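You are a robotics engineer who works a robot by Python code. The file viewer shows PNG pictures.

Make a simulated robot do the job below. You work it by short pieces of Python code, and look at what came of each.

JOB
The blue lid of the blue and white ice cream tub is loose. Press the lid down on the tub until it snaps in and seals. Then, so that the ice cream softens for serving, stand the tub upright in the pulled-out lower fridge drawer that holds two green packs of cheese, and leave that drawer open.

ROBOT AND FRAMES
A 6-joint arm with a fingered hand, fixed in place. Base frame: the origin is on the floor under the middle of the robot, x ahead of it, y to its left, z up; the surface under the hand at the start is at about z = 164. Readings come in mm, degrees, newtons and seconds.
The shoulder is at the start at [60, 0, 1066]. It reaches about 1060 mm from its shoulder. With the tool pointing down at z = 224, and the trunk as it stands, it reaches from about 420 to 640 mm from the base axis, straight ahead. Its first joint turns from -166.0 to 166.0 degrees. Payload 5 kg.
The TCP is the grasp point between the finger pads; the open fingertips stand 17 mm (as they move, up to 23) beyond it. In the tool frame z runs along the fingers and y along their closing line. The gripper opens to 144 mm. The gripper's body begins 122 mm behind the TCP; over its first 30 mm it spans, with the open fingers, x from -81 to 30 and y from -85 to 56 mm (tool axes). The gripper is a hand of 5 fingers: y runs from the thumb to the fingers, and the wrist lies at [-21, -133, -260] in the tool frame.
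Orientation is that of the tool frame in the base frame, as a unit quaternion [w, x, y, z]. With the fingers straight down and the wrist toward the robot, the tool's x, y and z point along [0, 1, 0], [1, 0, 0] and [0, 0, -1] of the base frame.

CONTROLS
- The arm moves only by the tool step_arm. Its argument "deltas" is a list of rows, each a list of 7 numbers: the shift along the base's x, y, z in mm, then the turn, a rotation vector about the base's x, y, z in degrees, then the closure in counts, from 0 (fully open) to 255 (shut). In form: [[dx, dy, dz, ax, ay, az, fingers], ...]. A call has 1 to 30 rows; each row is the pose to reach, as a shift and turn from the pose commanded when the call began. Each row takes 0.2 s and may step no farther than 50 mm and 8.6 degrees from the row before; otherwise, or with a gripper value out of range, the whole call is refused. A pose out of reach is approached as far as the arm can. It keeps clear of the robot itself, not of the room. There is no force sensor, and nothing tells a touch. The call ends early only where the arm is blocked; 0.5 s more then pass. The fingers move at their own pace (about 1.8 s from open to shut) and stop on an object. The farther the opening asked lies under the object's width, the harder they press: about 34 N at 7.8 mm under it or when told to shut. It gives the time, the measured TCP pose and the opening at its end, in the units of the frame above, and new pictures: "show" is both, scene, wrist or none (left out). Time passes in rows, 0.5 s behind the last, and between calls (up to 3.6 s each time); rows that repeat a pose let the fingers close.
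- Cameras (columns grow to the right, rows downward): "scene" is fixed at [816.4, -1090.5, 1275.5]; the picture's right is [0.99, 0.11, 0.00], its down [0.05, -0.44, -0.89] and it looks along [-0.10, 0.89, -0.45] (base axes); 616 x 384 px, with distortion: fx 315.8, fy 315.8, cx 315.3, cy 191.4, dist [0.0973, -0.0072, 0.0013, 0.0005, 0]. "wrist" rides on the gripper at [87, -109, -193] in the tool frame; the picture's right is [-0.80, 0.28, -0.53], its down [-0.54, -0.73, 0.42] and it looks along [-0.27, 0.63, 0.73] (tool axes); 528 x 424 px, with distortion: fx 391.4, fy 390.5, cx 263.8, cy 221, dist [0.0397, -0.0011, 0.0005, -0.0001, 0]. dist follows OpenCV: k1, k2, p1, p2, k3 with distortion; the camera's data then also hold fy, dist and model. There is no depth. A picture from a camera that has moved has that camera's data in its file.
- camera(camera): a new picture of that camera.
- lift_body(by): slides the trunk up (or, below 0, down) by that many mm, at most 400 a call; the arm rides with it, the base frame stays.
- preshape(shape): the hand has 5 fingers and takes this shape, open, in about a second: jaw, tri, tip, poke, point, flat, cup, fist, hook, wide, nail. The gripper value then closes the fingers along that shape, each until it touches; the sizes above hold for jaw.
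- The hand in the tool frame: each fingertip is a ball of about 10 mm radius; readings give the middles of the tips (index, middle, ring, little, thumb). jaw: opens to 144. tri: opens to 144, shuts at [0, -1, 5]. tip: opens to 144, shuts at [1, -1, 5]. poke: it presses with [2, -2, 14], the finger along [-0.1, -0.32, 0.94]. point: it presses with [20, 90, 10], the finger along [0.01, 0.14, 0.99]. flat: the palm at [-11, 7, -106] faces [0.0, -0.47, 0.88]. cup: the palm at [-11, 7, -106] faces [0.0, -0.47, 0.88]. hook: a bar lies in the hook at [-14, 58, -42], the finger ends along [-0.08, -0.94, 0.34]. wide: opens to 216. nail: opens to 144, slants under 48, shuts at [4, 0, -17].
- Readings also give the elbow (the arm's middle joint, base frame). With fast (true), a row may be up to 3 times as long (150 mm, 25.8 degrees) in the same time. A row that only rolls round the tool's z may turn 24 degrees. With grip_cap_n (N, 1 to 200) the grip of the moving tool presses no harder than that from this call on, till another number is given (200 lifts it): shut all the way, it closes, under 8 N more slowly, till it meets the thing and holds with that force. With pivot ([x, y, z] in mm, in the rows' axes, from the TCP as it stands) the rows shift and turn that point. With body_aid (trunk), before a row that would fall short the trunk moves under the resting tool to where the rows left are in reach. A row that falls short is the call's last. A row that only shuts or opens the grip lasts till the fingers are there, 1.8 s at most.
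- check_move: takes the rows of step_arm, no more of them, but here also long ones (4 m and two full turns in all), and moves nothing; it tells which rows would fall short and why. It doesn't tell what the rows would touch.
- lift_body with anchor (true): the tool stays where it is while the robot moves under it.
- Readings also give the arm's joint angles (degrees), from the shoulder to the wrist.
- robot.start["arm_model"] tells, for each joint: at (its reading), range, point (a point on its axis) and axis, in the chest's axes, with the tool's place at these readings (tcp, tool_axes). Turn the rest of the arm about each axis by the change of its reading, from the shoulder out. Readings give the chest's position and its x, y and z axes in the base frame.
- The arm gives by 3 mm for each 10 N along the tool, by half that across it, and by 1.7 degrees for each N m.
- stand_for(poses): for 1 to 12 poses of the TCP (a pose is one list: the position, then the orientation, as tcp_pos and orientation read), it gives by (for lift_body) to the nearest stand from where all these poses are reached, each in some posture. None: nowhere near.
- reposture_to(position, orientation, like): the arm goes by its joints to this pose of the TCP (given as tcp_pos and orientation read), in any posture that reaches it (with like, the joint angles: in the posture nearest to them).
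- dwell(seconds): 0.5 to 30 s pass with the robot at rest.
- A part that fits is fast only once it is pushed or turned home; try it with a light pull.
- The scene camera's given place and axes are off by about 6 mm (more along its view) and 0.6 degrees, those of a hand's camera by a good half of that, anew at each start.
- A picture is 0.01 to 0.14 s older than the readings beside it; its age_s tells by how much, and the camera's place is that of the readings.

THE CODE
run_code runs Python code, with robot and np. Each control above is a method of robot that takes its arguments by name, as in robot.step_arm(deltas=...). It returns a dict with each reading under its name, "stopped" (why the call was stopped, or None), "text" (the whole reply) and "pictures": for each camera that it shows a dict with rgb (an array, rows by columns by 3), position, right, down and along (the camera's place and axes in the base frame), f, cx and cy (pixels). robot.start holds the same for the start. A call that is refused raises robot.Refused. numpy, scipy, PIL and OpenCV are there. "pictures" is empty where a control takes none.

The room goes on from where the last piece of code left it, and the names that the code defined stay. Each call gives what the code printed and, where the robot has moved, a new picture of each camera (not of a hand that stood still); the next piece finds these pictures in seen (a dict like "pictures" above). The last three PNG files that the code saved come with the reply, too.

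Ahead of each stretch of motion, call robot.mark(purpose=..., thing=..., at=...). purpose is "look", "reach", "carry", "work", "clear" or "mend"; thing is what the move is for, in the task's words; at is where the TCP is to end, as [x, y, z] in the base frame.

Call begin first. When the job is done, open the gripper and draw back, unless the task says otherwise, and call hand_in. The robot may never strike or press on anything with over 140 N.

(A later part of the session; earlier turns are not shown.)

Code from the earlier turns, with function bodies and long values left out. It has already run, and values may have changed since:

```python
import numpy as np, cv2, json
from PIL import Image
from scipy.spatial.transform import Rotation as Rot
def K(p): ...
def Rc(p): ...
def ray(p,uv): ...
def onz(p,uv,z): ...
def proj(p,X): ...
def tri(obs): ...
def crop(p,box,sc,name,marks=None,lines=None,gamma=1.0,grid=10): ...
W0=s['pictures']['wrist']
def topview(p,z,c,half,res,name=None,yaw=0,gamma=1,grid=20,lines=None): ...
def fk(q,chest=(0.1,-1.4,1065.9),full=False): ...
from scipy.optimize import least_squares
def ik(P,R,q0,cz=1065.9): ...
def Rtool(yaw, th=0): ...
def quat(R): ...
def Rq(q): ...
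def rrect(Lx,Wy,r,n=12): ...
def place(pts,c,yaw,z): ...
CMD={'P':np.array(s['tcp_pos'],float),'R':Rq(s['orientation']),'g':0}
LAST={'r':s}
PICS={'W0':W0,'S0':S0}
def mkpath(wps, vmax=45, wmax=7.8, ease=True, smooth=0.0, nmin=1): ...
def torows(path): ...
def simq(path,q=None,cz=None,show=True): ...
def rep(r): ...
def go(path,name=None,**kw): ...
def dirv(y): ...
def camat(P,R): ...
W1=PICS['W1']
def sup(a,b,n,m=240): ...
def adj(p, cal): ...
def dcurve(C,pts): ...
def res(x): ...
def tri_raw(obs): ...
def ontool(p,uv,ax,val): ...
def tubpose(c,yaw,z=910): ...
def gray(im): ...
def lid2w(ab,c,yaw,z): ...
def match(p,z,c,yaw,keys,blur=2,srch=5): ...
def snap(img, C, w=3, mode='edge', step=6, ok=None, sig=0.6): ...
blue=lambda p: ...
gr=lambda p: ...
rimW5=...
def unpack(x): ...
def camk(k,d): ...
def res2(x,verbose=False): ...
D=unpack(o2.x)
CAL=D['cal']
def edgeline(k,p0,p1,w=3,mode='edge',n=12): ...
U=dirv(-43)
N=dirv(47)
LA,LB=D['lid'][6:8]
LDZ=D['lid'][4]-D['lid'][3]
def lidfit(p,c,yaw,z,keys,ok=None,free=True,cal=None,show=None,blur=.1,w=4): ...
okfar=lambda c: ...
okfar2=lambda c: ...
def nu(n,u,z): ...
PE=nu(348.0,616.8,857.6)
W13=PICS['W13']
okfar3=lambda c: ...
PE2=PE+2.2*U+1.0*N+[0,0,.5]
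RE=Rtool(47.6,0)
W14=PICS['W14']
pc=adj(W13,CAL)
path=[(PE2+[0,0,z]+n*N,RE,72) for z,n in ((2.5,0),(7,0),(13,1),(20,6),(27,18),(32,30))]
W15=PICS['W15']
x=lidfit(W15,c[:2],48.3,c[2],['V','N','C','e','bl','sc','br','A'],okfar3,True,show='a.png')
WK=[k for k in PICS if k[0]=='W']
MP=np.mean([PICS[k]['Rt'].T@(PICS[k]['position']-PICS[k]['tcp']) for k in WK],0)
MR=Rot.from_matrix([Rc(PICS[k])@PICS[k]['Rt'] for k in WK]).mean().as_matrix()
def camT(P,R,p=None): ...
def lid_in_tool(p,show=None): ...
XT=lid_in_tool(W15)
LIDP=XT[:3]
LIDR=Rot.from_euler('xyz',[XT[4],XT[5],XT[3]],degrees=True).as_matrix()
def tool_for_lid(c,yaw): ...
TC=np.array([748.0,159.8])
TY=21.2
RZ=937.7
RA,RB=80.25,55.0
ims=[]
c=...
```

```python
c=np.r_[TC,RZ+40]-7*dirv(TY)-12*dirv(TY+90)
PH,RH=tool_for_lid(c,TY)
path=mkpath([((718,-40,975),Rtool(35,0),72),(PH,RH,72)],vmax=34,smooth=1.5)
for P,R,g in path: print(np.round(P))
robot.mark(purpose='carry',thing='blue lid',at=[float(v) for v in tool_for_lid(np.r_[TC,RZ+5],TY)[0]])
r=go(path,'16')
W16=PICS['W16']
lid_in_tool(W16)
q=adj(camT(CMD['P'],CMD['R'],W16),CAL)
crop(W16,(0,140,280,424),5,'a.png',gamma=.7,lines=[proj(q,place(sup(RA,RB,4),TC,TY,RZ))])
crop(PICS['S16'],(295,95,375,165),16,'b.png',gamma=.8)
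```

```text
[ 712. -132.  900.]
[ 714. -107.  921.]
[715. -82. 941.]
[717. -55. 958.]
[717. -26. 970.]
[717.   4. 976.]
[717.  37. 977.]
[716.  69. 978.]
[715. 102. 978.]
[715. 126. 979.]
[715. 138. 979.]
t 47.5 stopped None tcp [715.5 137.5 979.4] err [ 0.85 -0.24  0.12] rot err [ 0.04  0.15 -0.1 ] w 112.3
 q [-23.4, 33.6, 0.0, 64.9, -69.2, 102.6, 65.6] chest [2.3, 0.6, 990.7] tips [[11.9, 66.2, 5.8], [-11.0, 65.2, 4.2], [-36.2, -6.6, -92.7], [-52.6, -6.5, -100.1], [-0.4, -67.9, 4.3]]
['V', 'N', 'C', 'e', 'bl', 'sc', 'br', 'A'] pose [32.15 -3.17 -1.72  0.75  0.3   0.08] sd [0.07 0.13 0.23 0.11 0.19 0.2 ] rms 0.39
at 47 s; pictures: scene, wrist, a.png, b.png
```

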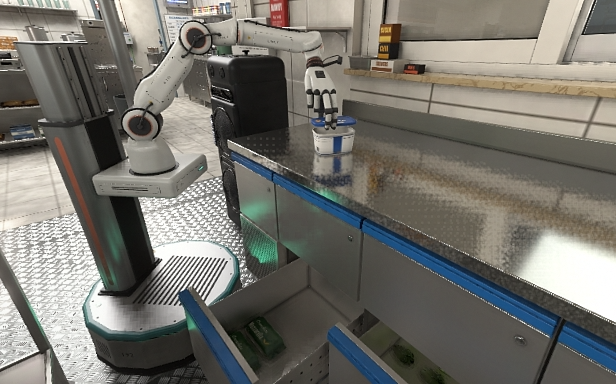

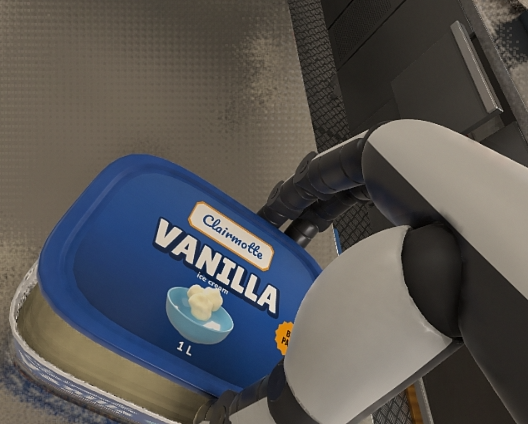

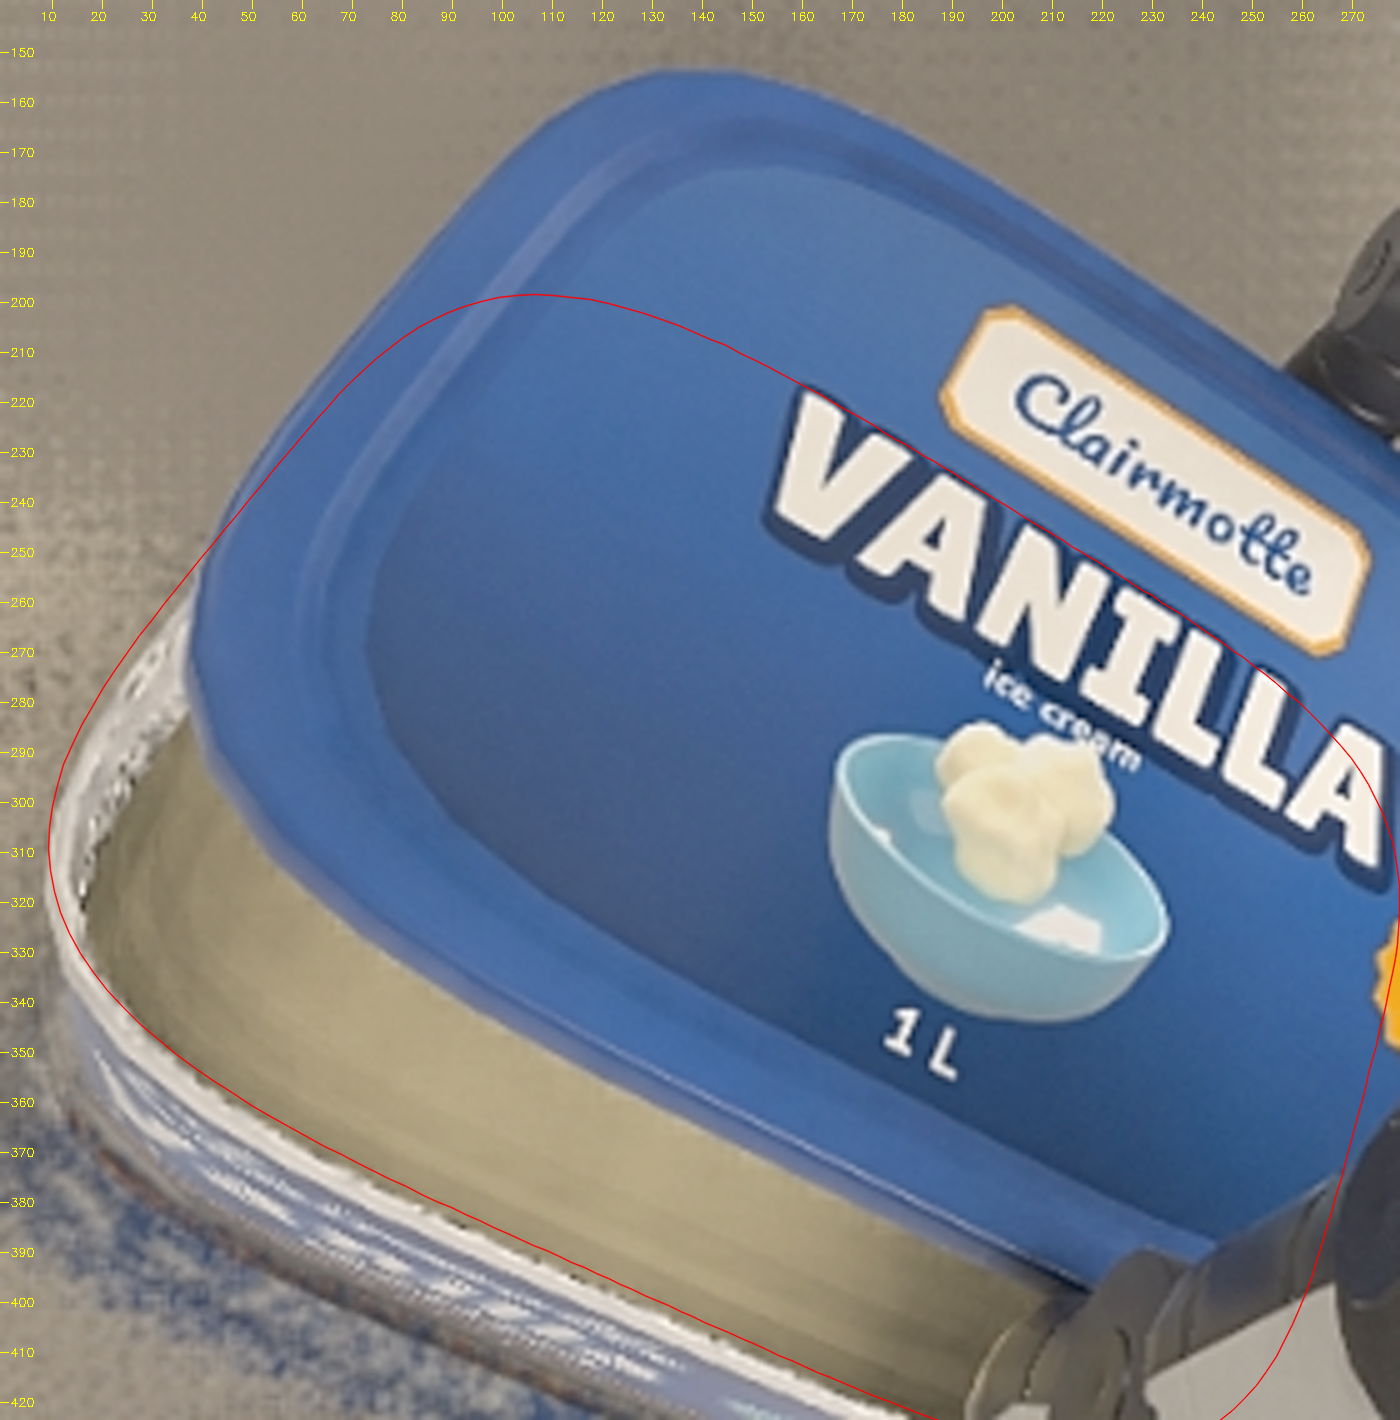

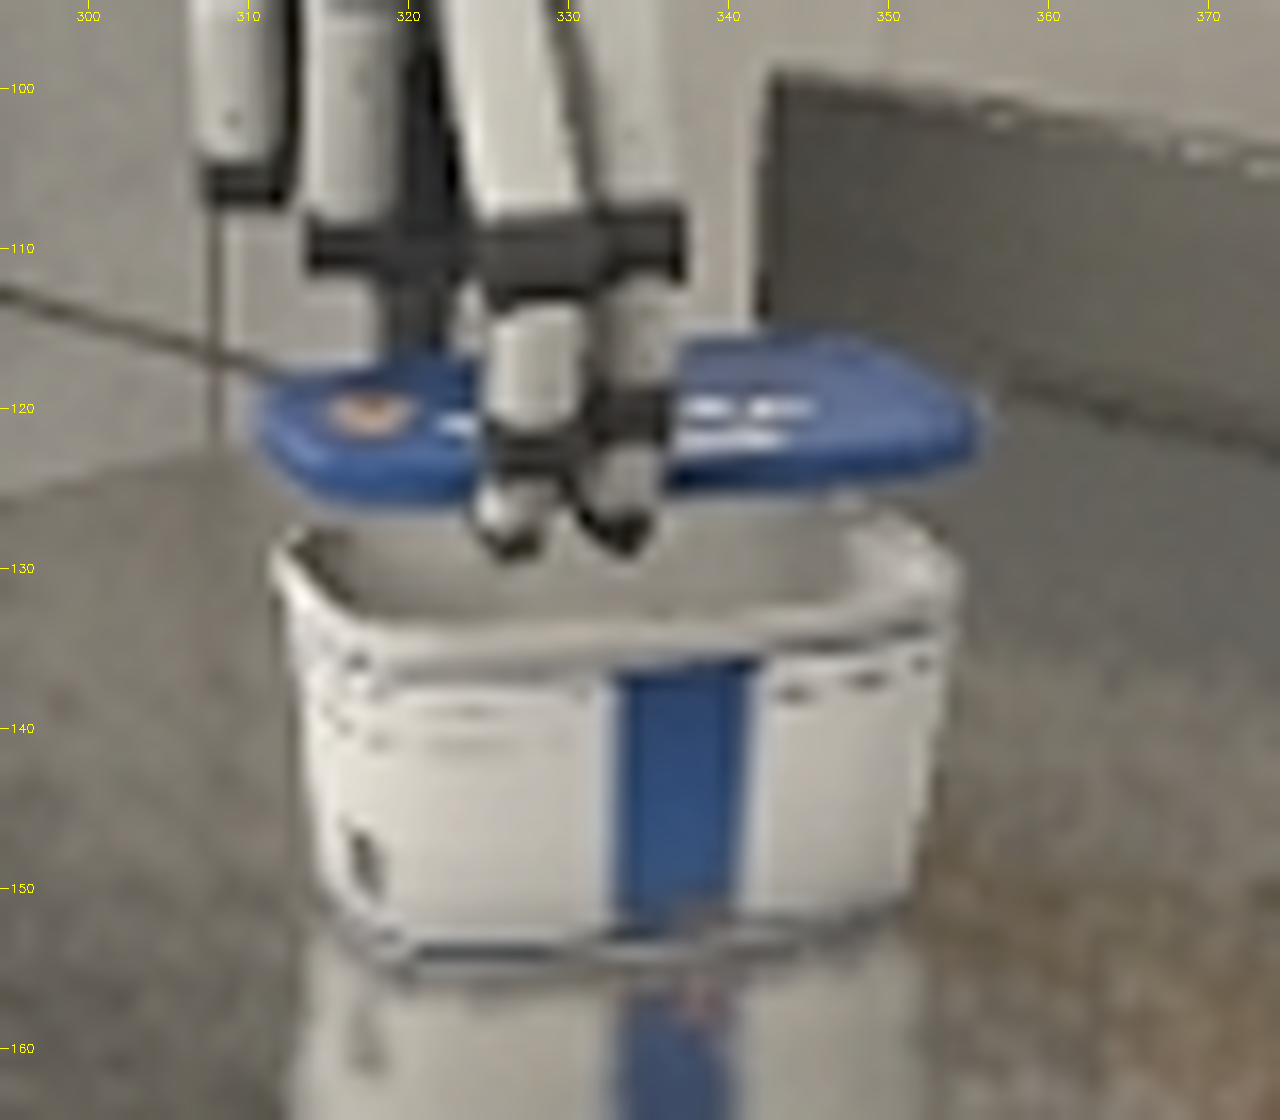

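```python
crop(W16,(0,250,100,380),11,'a.png',gamma=.9)
crop(W16,(60,350,200,424),11,'b.png',gamma=.9)
crop(W1,(35,325,135,400),12,'c.png',gamma=1.6,lines=[proj(camk('W1',D),place(sup(RA,RB,4),D['t1'][:2],D['t1'][2],RZ))])
```

```text
at 47 s; pictures: a.png, b.png, c.png
```

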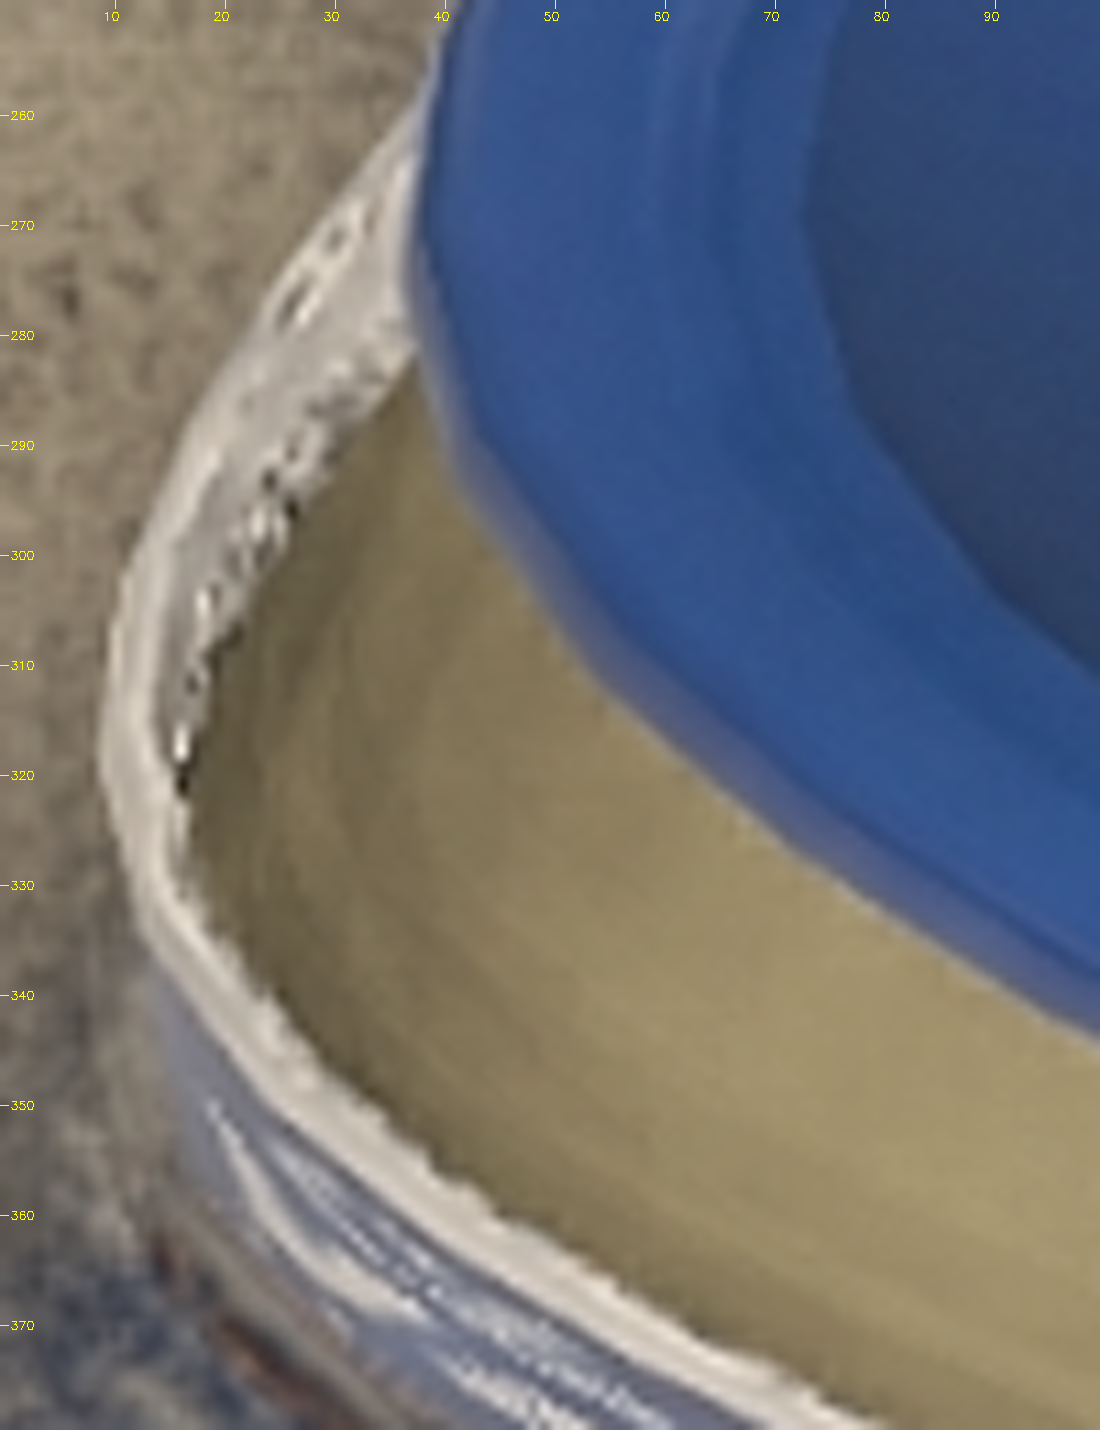

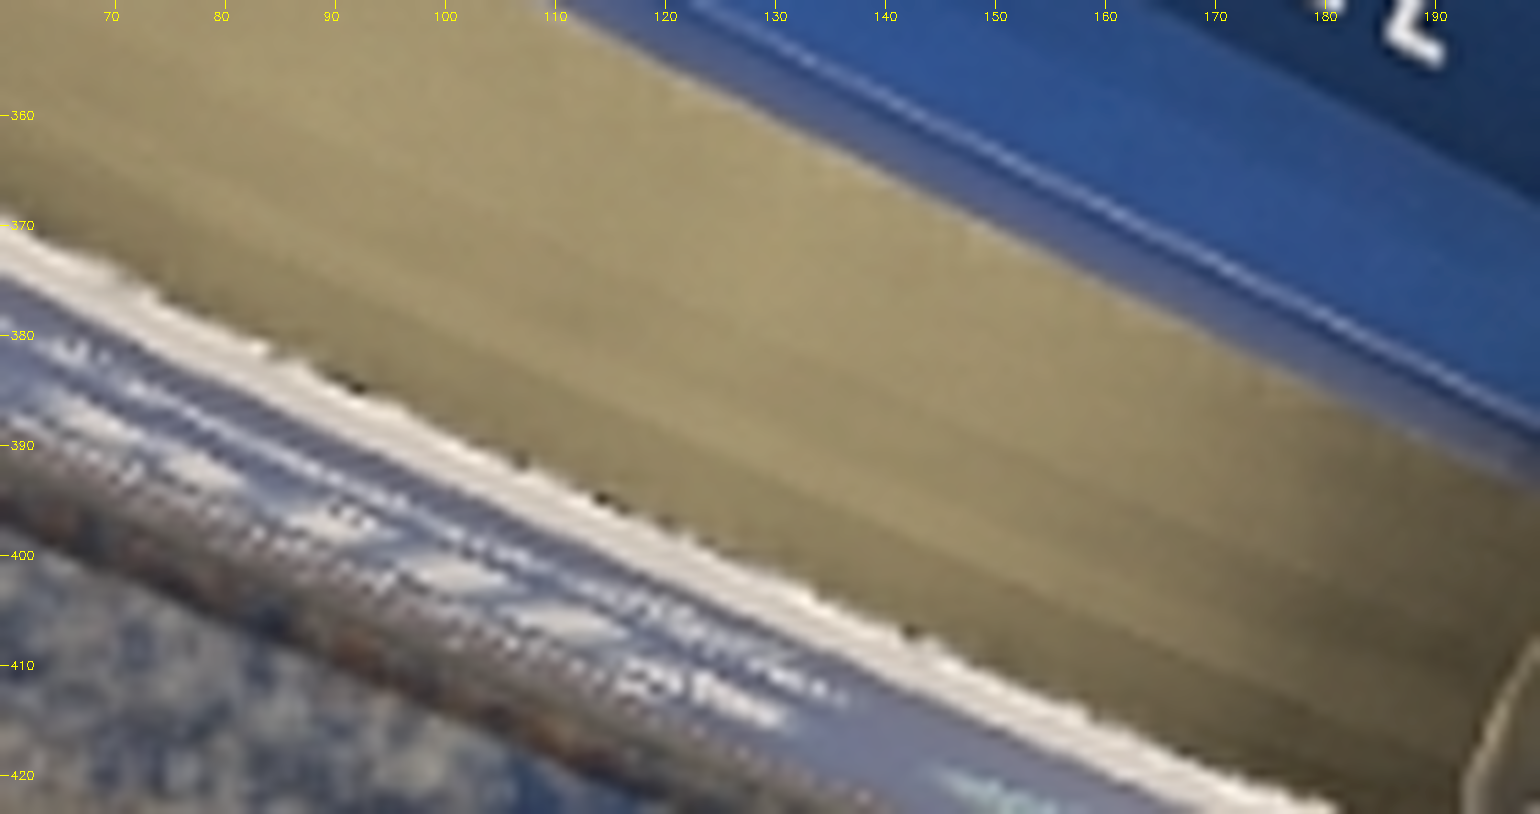

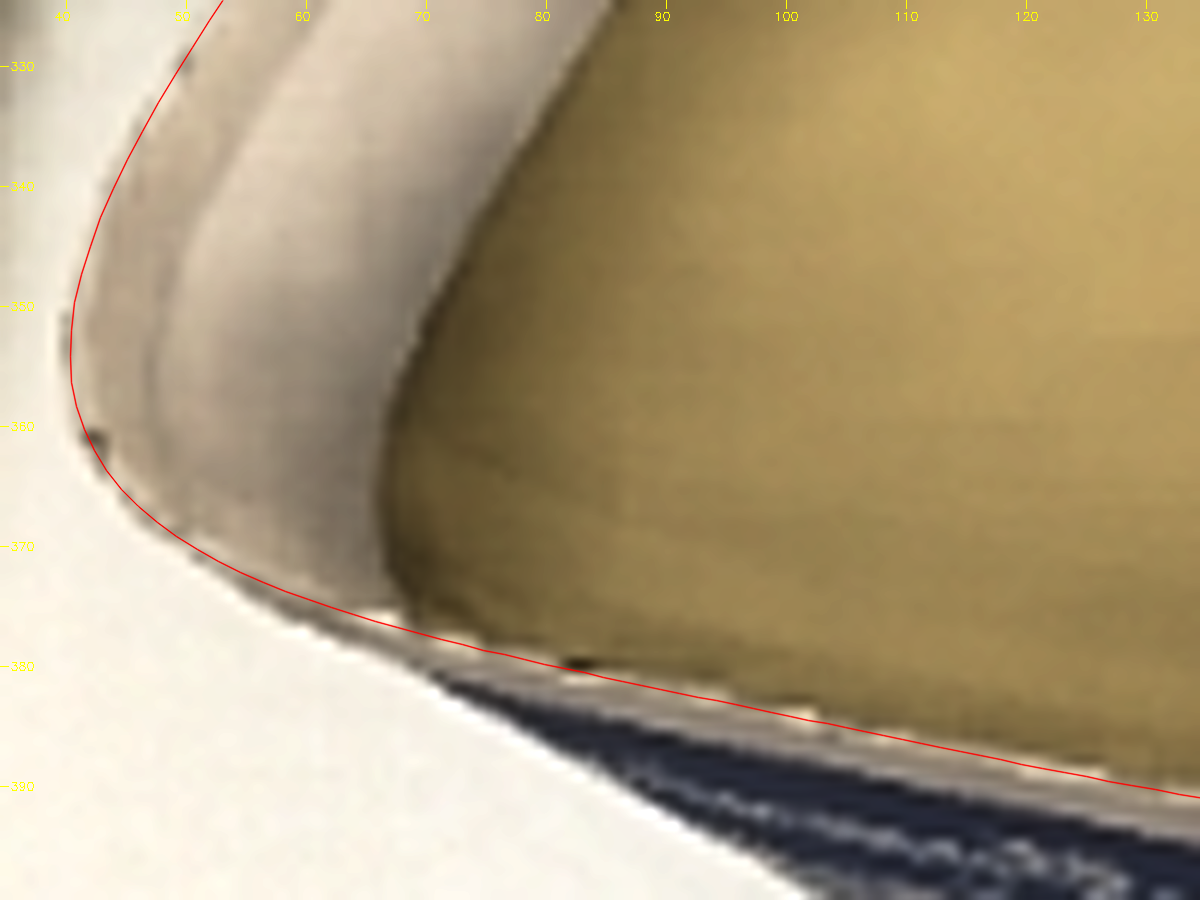

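```python
rim16=np.array([(37.5,260.7),(31,268.3),(25,276.3),(20,285),(15,294),(11,303),(9.8,312),(10.6,320),(20,336),(30,348.5),(40,357.3),(50,363.8),(60,369.5),(83,381.2),(100,389),(120,398.5),(145,409),(160,415.3),(178,422.8)])
q=adj(camT(CMD['P'],CMD['R'],W16),CAL)
for z,sc in ((RZ-2,1),(RZ,1),(RZ+2,1),(RZ,1.007),(RZ,.993)):
    o=least_squares(lambda x:dcurve(proj(q,place(sup(RA*sc,RB*sc,4),x[:2],x[2],z)),rim16),[*TC,TY])
    print(z,sc,o.x,np.sqrt(np.mean(o.fun**2)).round(2),'a,b shift',(o.x[:2]-TC)@dirv(TY)[:2],(o.x[:2]-TC)@dirv(TY+90)[:2])
    if z==RZ and sc==1: T16=o.x;print(o.fun)
# other views of the tub at this place, for comparison
for k,pts in (('W5',rimW5),):
    p=adj(camT(PICS[k]['tcp'],PICS[k]['Rt'],PICS[k]),CAL)
    o=least_squares(lambda x:dcurve(proj(p,place(sup(RA,RB,4),x[:2],x[2],RZ)),pts),[*TC,TY]);print(k,o.x,np.sqrt(np.mean(o.fun**2)))
# lid outline in the held picture, near and far edges, to check its centre
ql=adj(camT(np.zeros(3),Rtool(0,0),W16),CAL)
XT=lid_in_tool(W16);LIDP=XT[:3];LIDR=Rot.from_euler('xyz',[XT[4],XT[5],XT[3]],degrees=True).as_matrix()
L0=np.c_[sup(LA,LB,4),np.full(241,LDZ)]@LIDR.T+LIDP;L1=np.c_[sup(LA,LB,4),np.full(241,LDZ-10)]@LIDR.T+LIDP
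crop(W16,(0,140,330,424),5,'a.png',gamma=.7,lines=[proj(ql,L0),proj(ql,L1),proj(q,place(sup(RA,RB,4),T16[:2],T16[2],RZ))])
```

```text
935.7 1 [746.15 160.11  21.2 ] 0.57 a,b shift -1.610191976125819 0.95292369342606
937.7 1 [745.87 160.4   21.28] 0.59 a,b shift -1.7733581677009387 1.3271720420656987
[-0.79 -0.34 -0.18 -0.62 -0.13  0.95  1.08  0.99 -1.31 -0.48  0.12  0.02 -0.07  0.03  0.04  0.59  0.   -0.29 -0.32]
939.7 1 [745.58 160.68  21.36] 0.62 a,b shift -1.9365797970688448 1.6992002552974033
937.7 1.007 [745.54 159.86  21.34] 0.62 a,b shift -2.271538309178873 0.9454791245298657
937.7 0.993 [746.19 160.93  21.21] 0.58 a,b shift -1.2742932180167401 1.7076440525134697
W5 [747.98 160.48  21.04] 0.38166962420972994
['V', 'N', 'C', 'e', 'bl', 'sc', 'br', 'A'] pose [32.15 -3.17 -1.72  0.75  0.3   0.08] sd [0.07 0.13 0.23 0.11 0.19 0.2 ] rms 0.39
at 47 s; pictures: a.png
```

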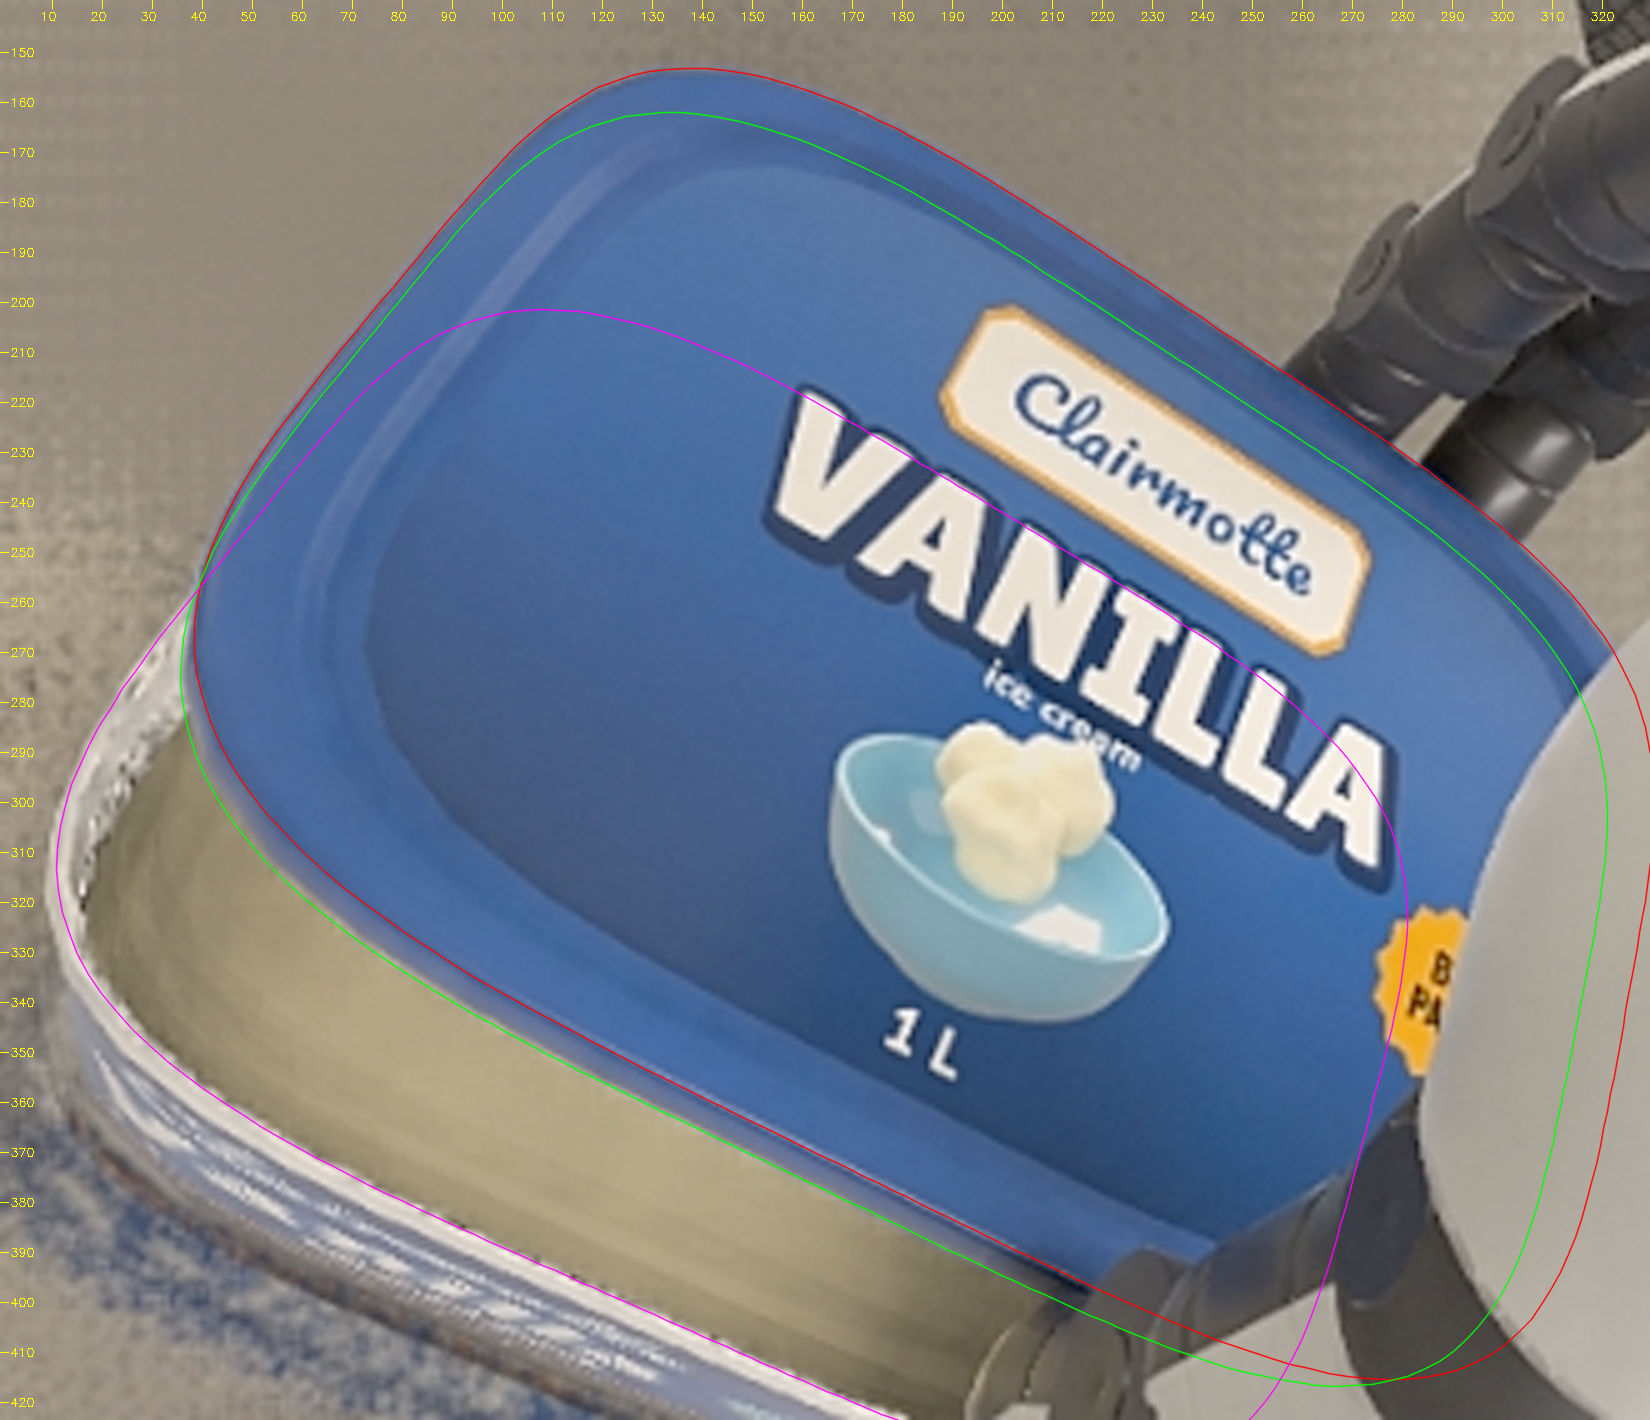

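```python
TC=T16[:2].copy();TY=T16[2]
tp=lambda h,da=0,db=0:(*tool_for_lid(np.r_[TC,RZ+h]+da*dirv(TY)+db*dirv(TY+90),TY),72)
path=[tp(35,-2,-6),tp(26,0,-1),tp(18),tp(13),tp(10),tp(7.5),tp(5)]
robot.mark(purpose='carry',thing='blue lid',at=[float(v) for v in path[-1][0]])
r=go(path,'17')
W17=PICS['W17']
x=lid_in_tool(W17)
q=adj(camT(CMD['P'],CMD['R'],W17),CAL)
crop(W17,(0,140,330,424),5,'a.png',gamma=.7,lines=[proj(q,place(sup(RA,RB,4),TC,TY,RZ))])
crop(PICS['S17'],(295,100,375,165),16,'b.png',gamma=.8)
```

```text
t 49.3 stopped None tcp [714.4 151.3 944.7] err [-0.24 -0.8   0.34] rot err [ 0.02  0.14 -0.13] w 112.3
 q [-24.7, 35.2, 0.0, 67.2, -67.9, 99.3, 70.5] chest [2.3, 0.7, 990.7] tips [[11.9, 66.2, 5.8], [-11.0, 65.2, 4.2], [-36.2, -6.6, -92.7], [-52.6, -6.5, -100.1], [-0.4, -67.9, 4.3]]
['V', 'N', 'C', 'e', 'bl', 'sc', 'br', 'A'] pose [32.15 -3.18 -1.73  0.76  0.31  0.09] sd [0.07 0.14 0.24 0.11 0.19 0.2 ] rms 0.4
at 49 s; pictures: scene, wrist, a.png, b.png
```

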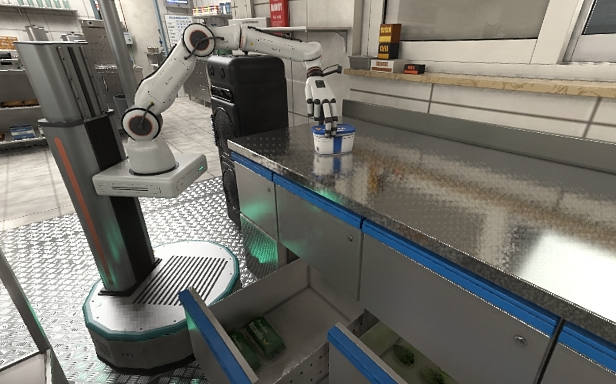

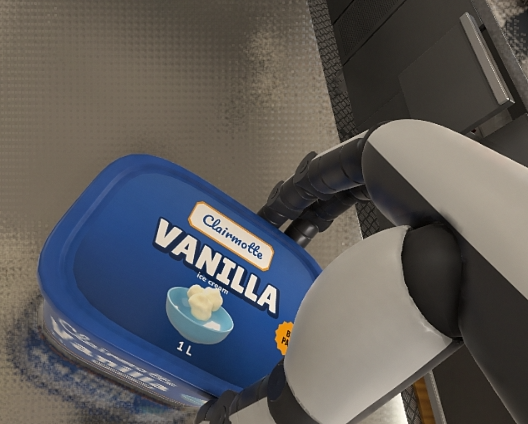

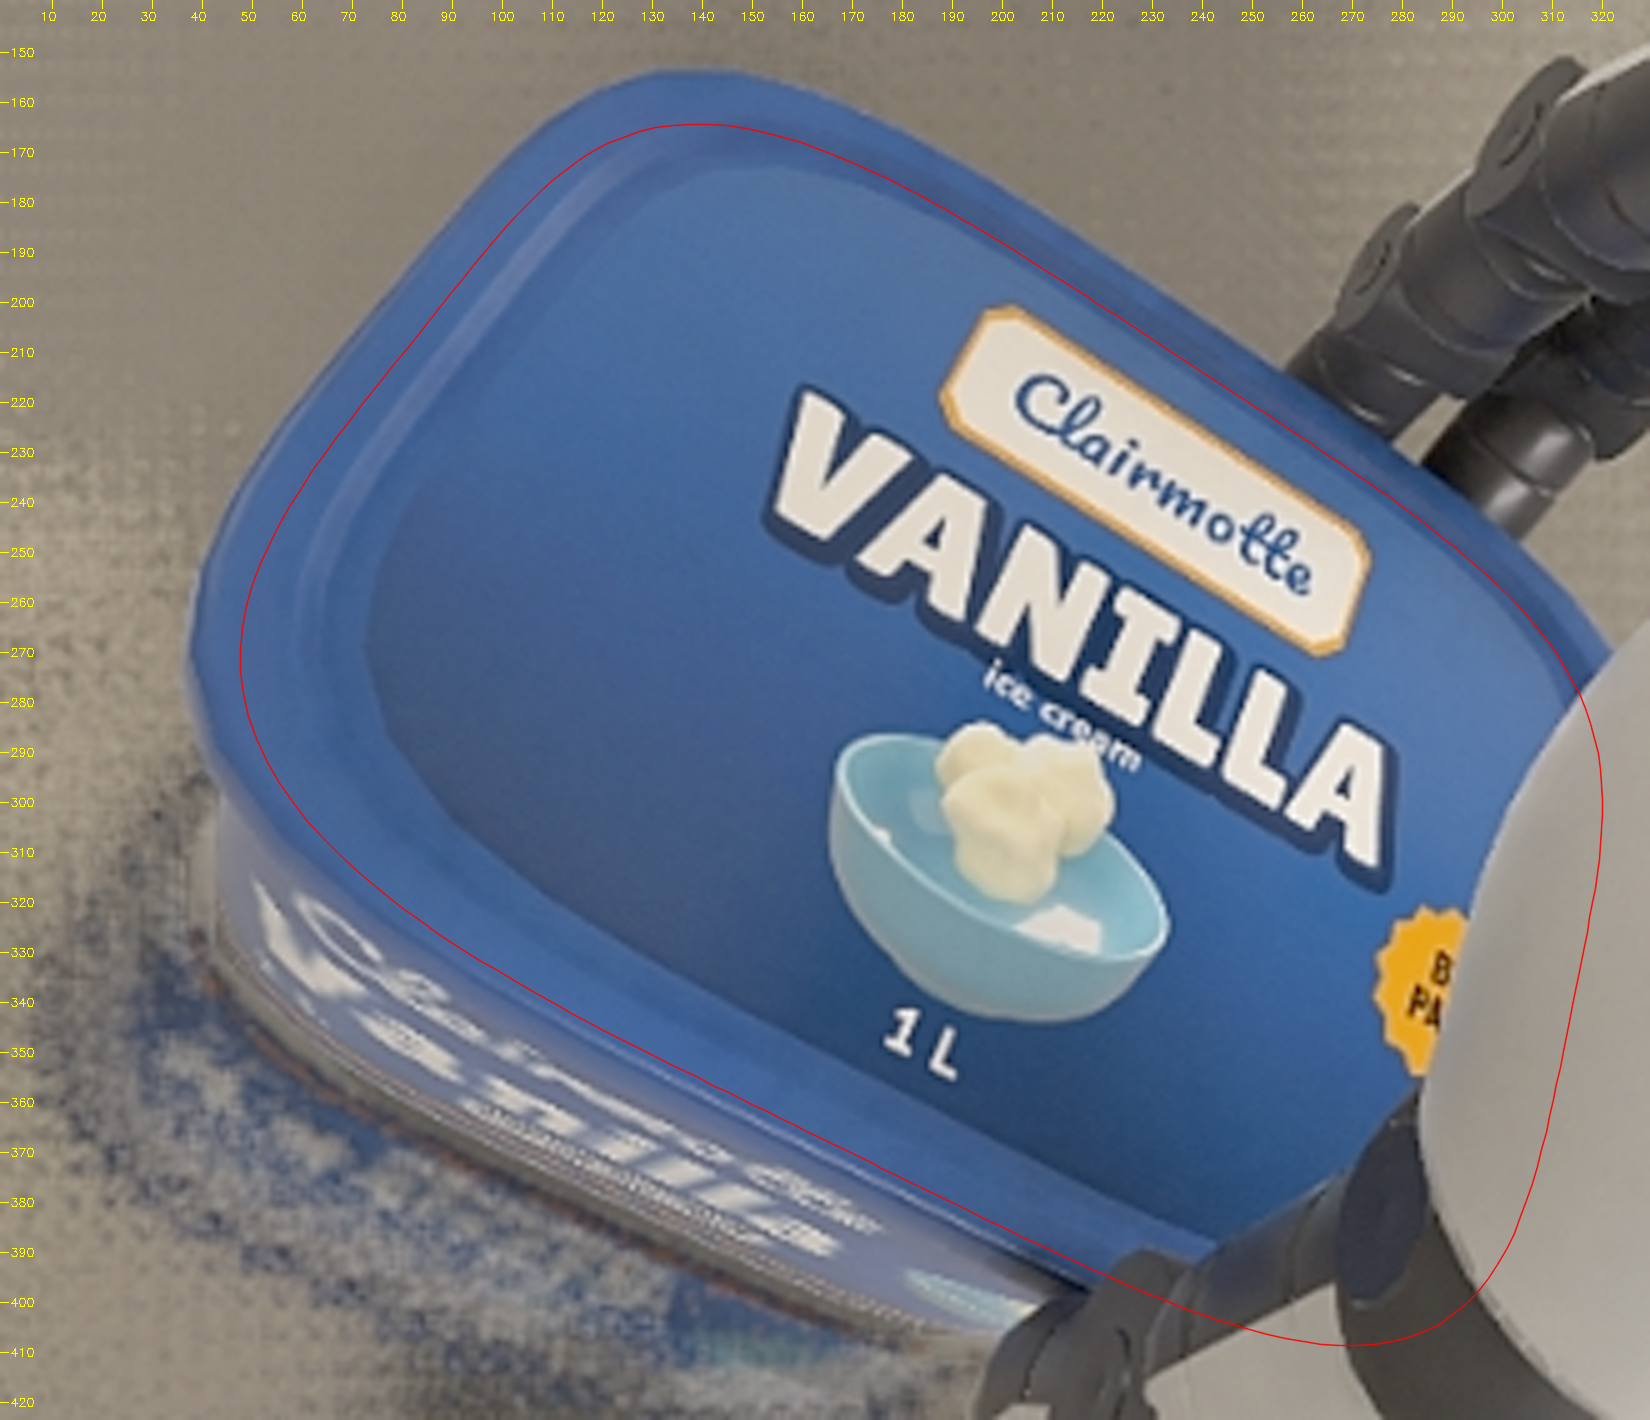

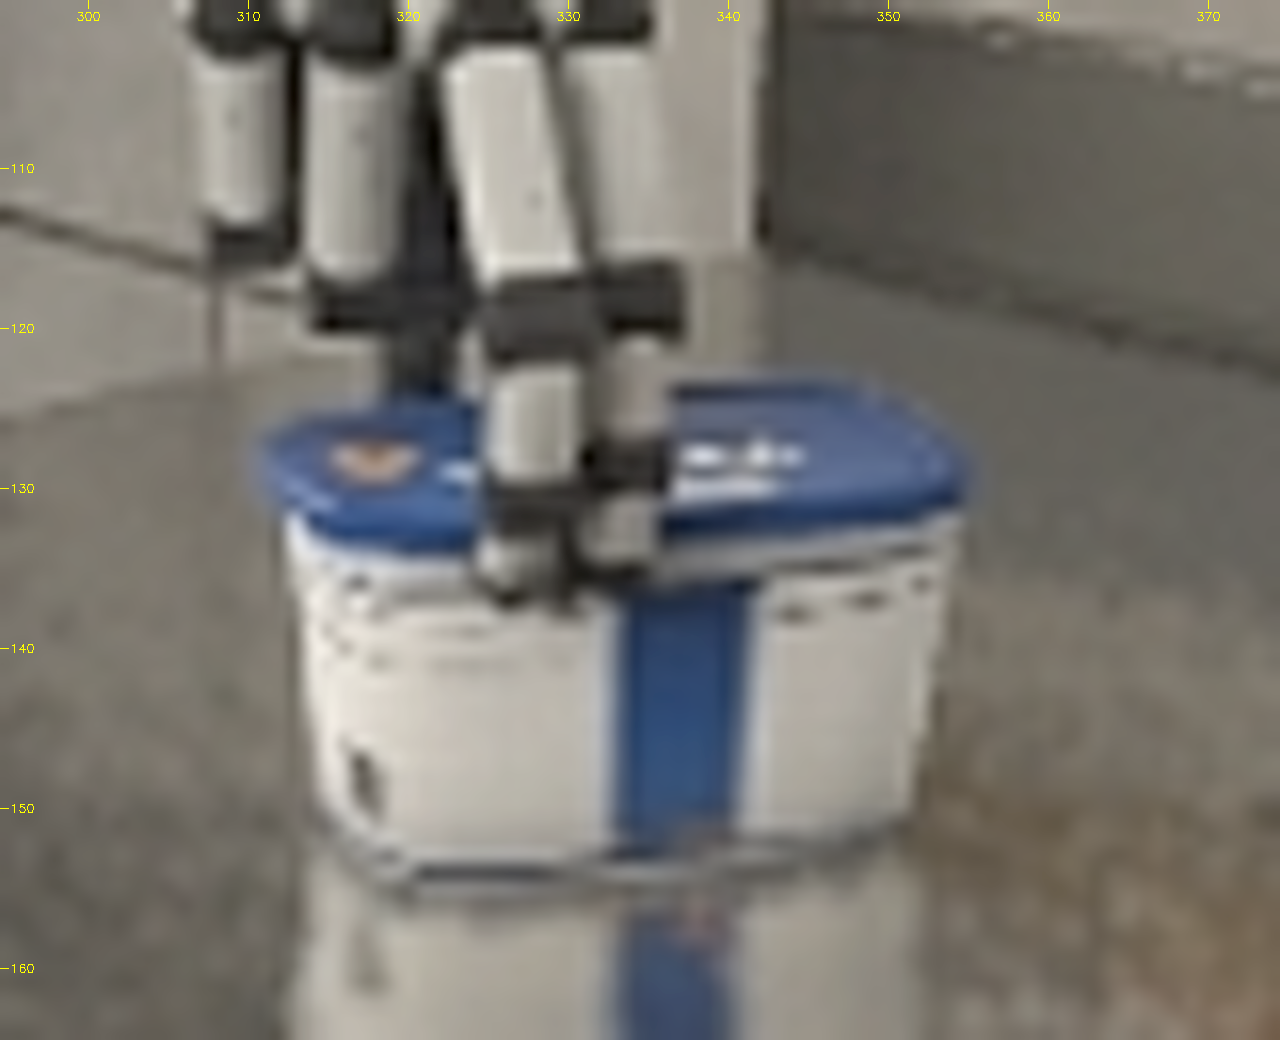

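```python
path=[tp(3),tp(1.5)]
robot.mark(purpose='carry',thing='blue lid',at=[float(v) for v in path[-1][0]])
r=go(path,'18')
W18=PICS['W18']
x=lid_in_tool(W18)
crop(W18,(0,140,330,424),4,'a.png',gamma=.7)
def side(keys,box=(300,112,365,160),sc=12,name='b.png'):
    ims=[cv2.resize(np.ascontiguousarray(PICS[k]['rgb'][box[1]:box[3],box[0]:box[2]]),None,fx=sc,fy=sc,interpolation=cv2.INTER_CUBIC) for k in keys]
    Image.fromarray(np.vstack([np.hstack(ims[i:i+2]) for i in range(0,len(ims),2)])).save(name)
side(['S5','S16','S17','S18'])
for k in ('S5','S17','S18'): print(k,PICS[k]['rgb'][122:140,344:348,0].mean(1).round())
```

```text
t 49.9 stopped None tcp [713.7 151.3 941.8] err [-0.94 -0.8   0.94] rot err [ 0.02  0.14 -0.13] w 112.3
 q [-24.6, 35.3, 0.0, 67.4, -67.8, 99.0, 70.8] chest [2.3, 0.7, 990.7] tips [[11.9, 66.2, 5.8], [-11.0, 65.2, 4.2], [-36.2, -6.6, -92.7], [-52.6, -6.5, -100.1], [-0.4, -67.9, 4.3]]
['V', 'N', 'C', 'e', 'bl', 'sc', 'br', 'A'] pose [32.15 -3.19 -1.74  0.76  0.28  0.08] sd [0.07 0.13 0.23 0.11 0.19 0.2 ] rms 0.4
S5 [ 77.  77.  74.  88. 170. 163. 166. 162. 158. 158. 156. 154. 128.  82. 173. 160. 139. 173.]
S17 [ 77.  75.  47.  59.  65.  68.  93.  74.  75.  38.  29.  78. 119.  76. 161. 148. 131. 166.]
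S18 [ 78.  77.  74.  52.  62.  67.  71.  78.  78.  68.  28.  42.  94.  76. 158. 146. 128. 162.]
at 50 s; pictures: scene, wrist, a.png, b.png
```

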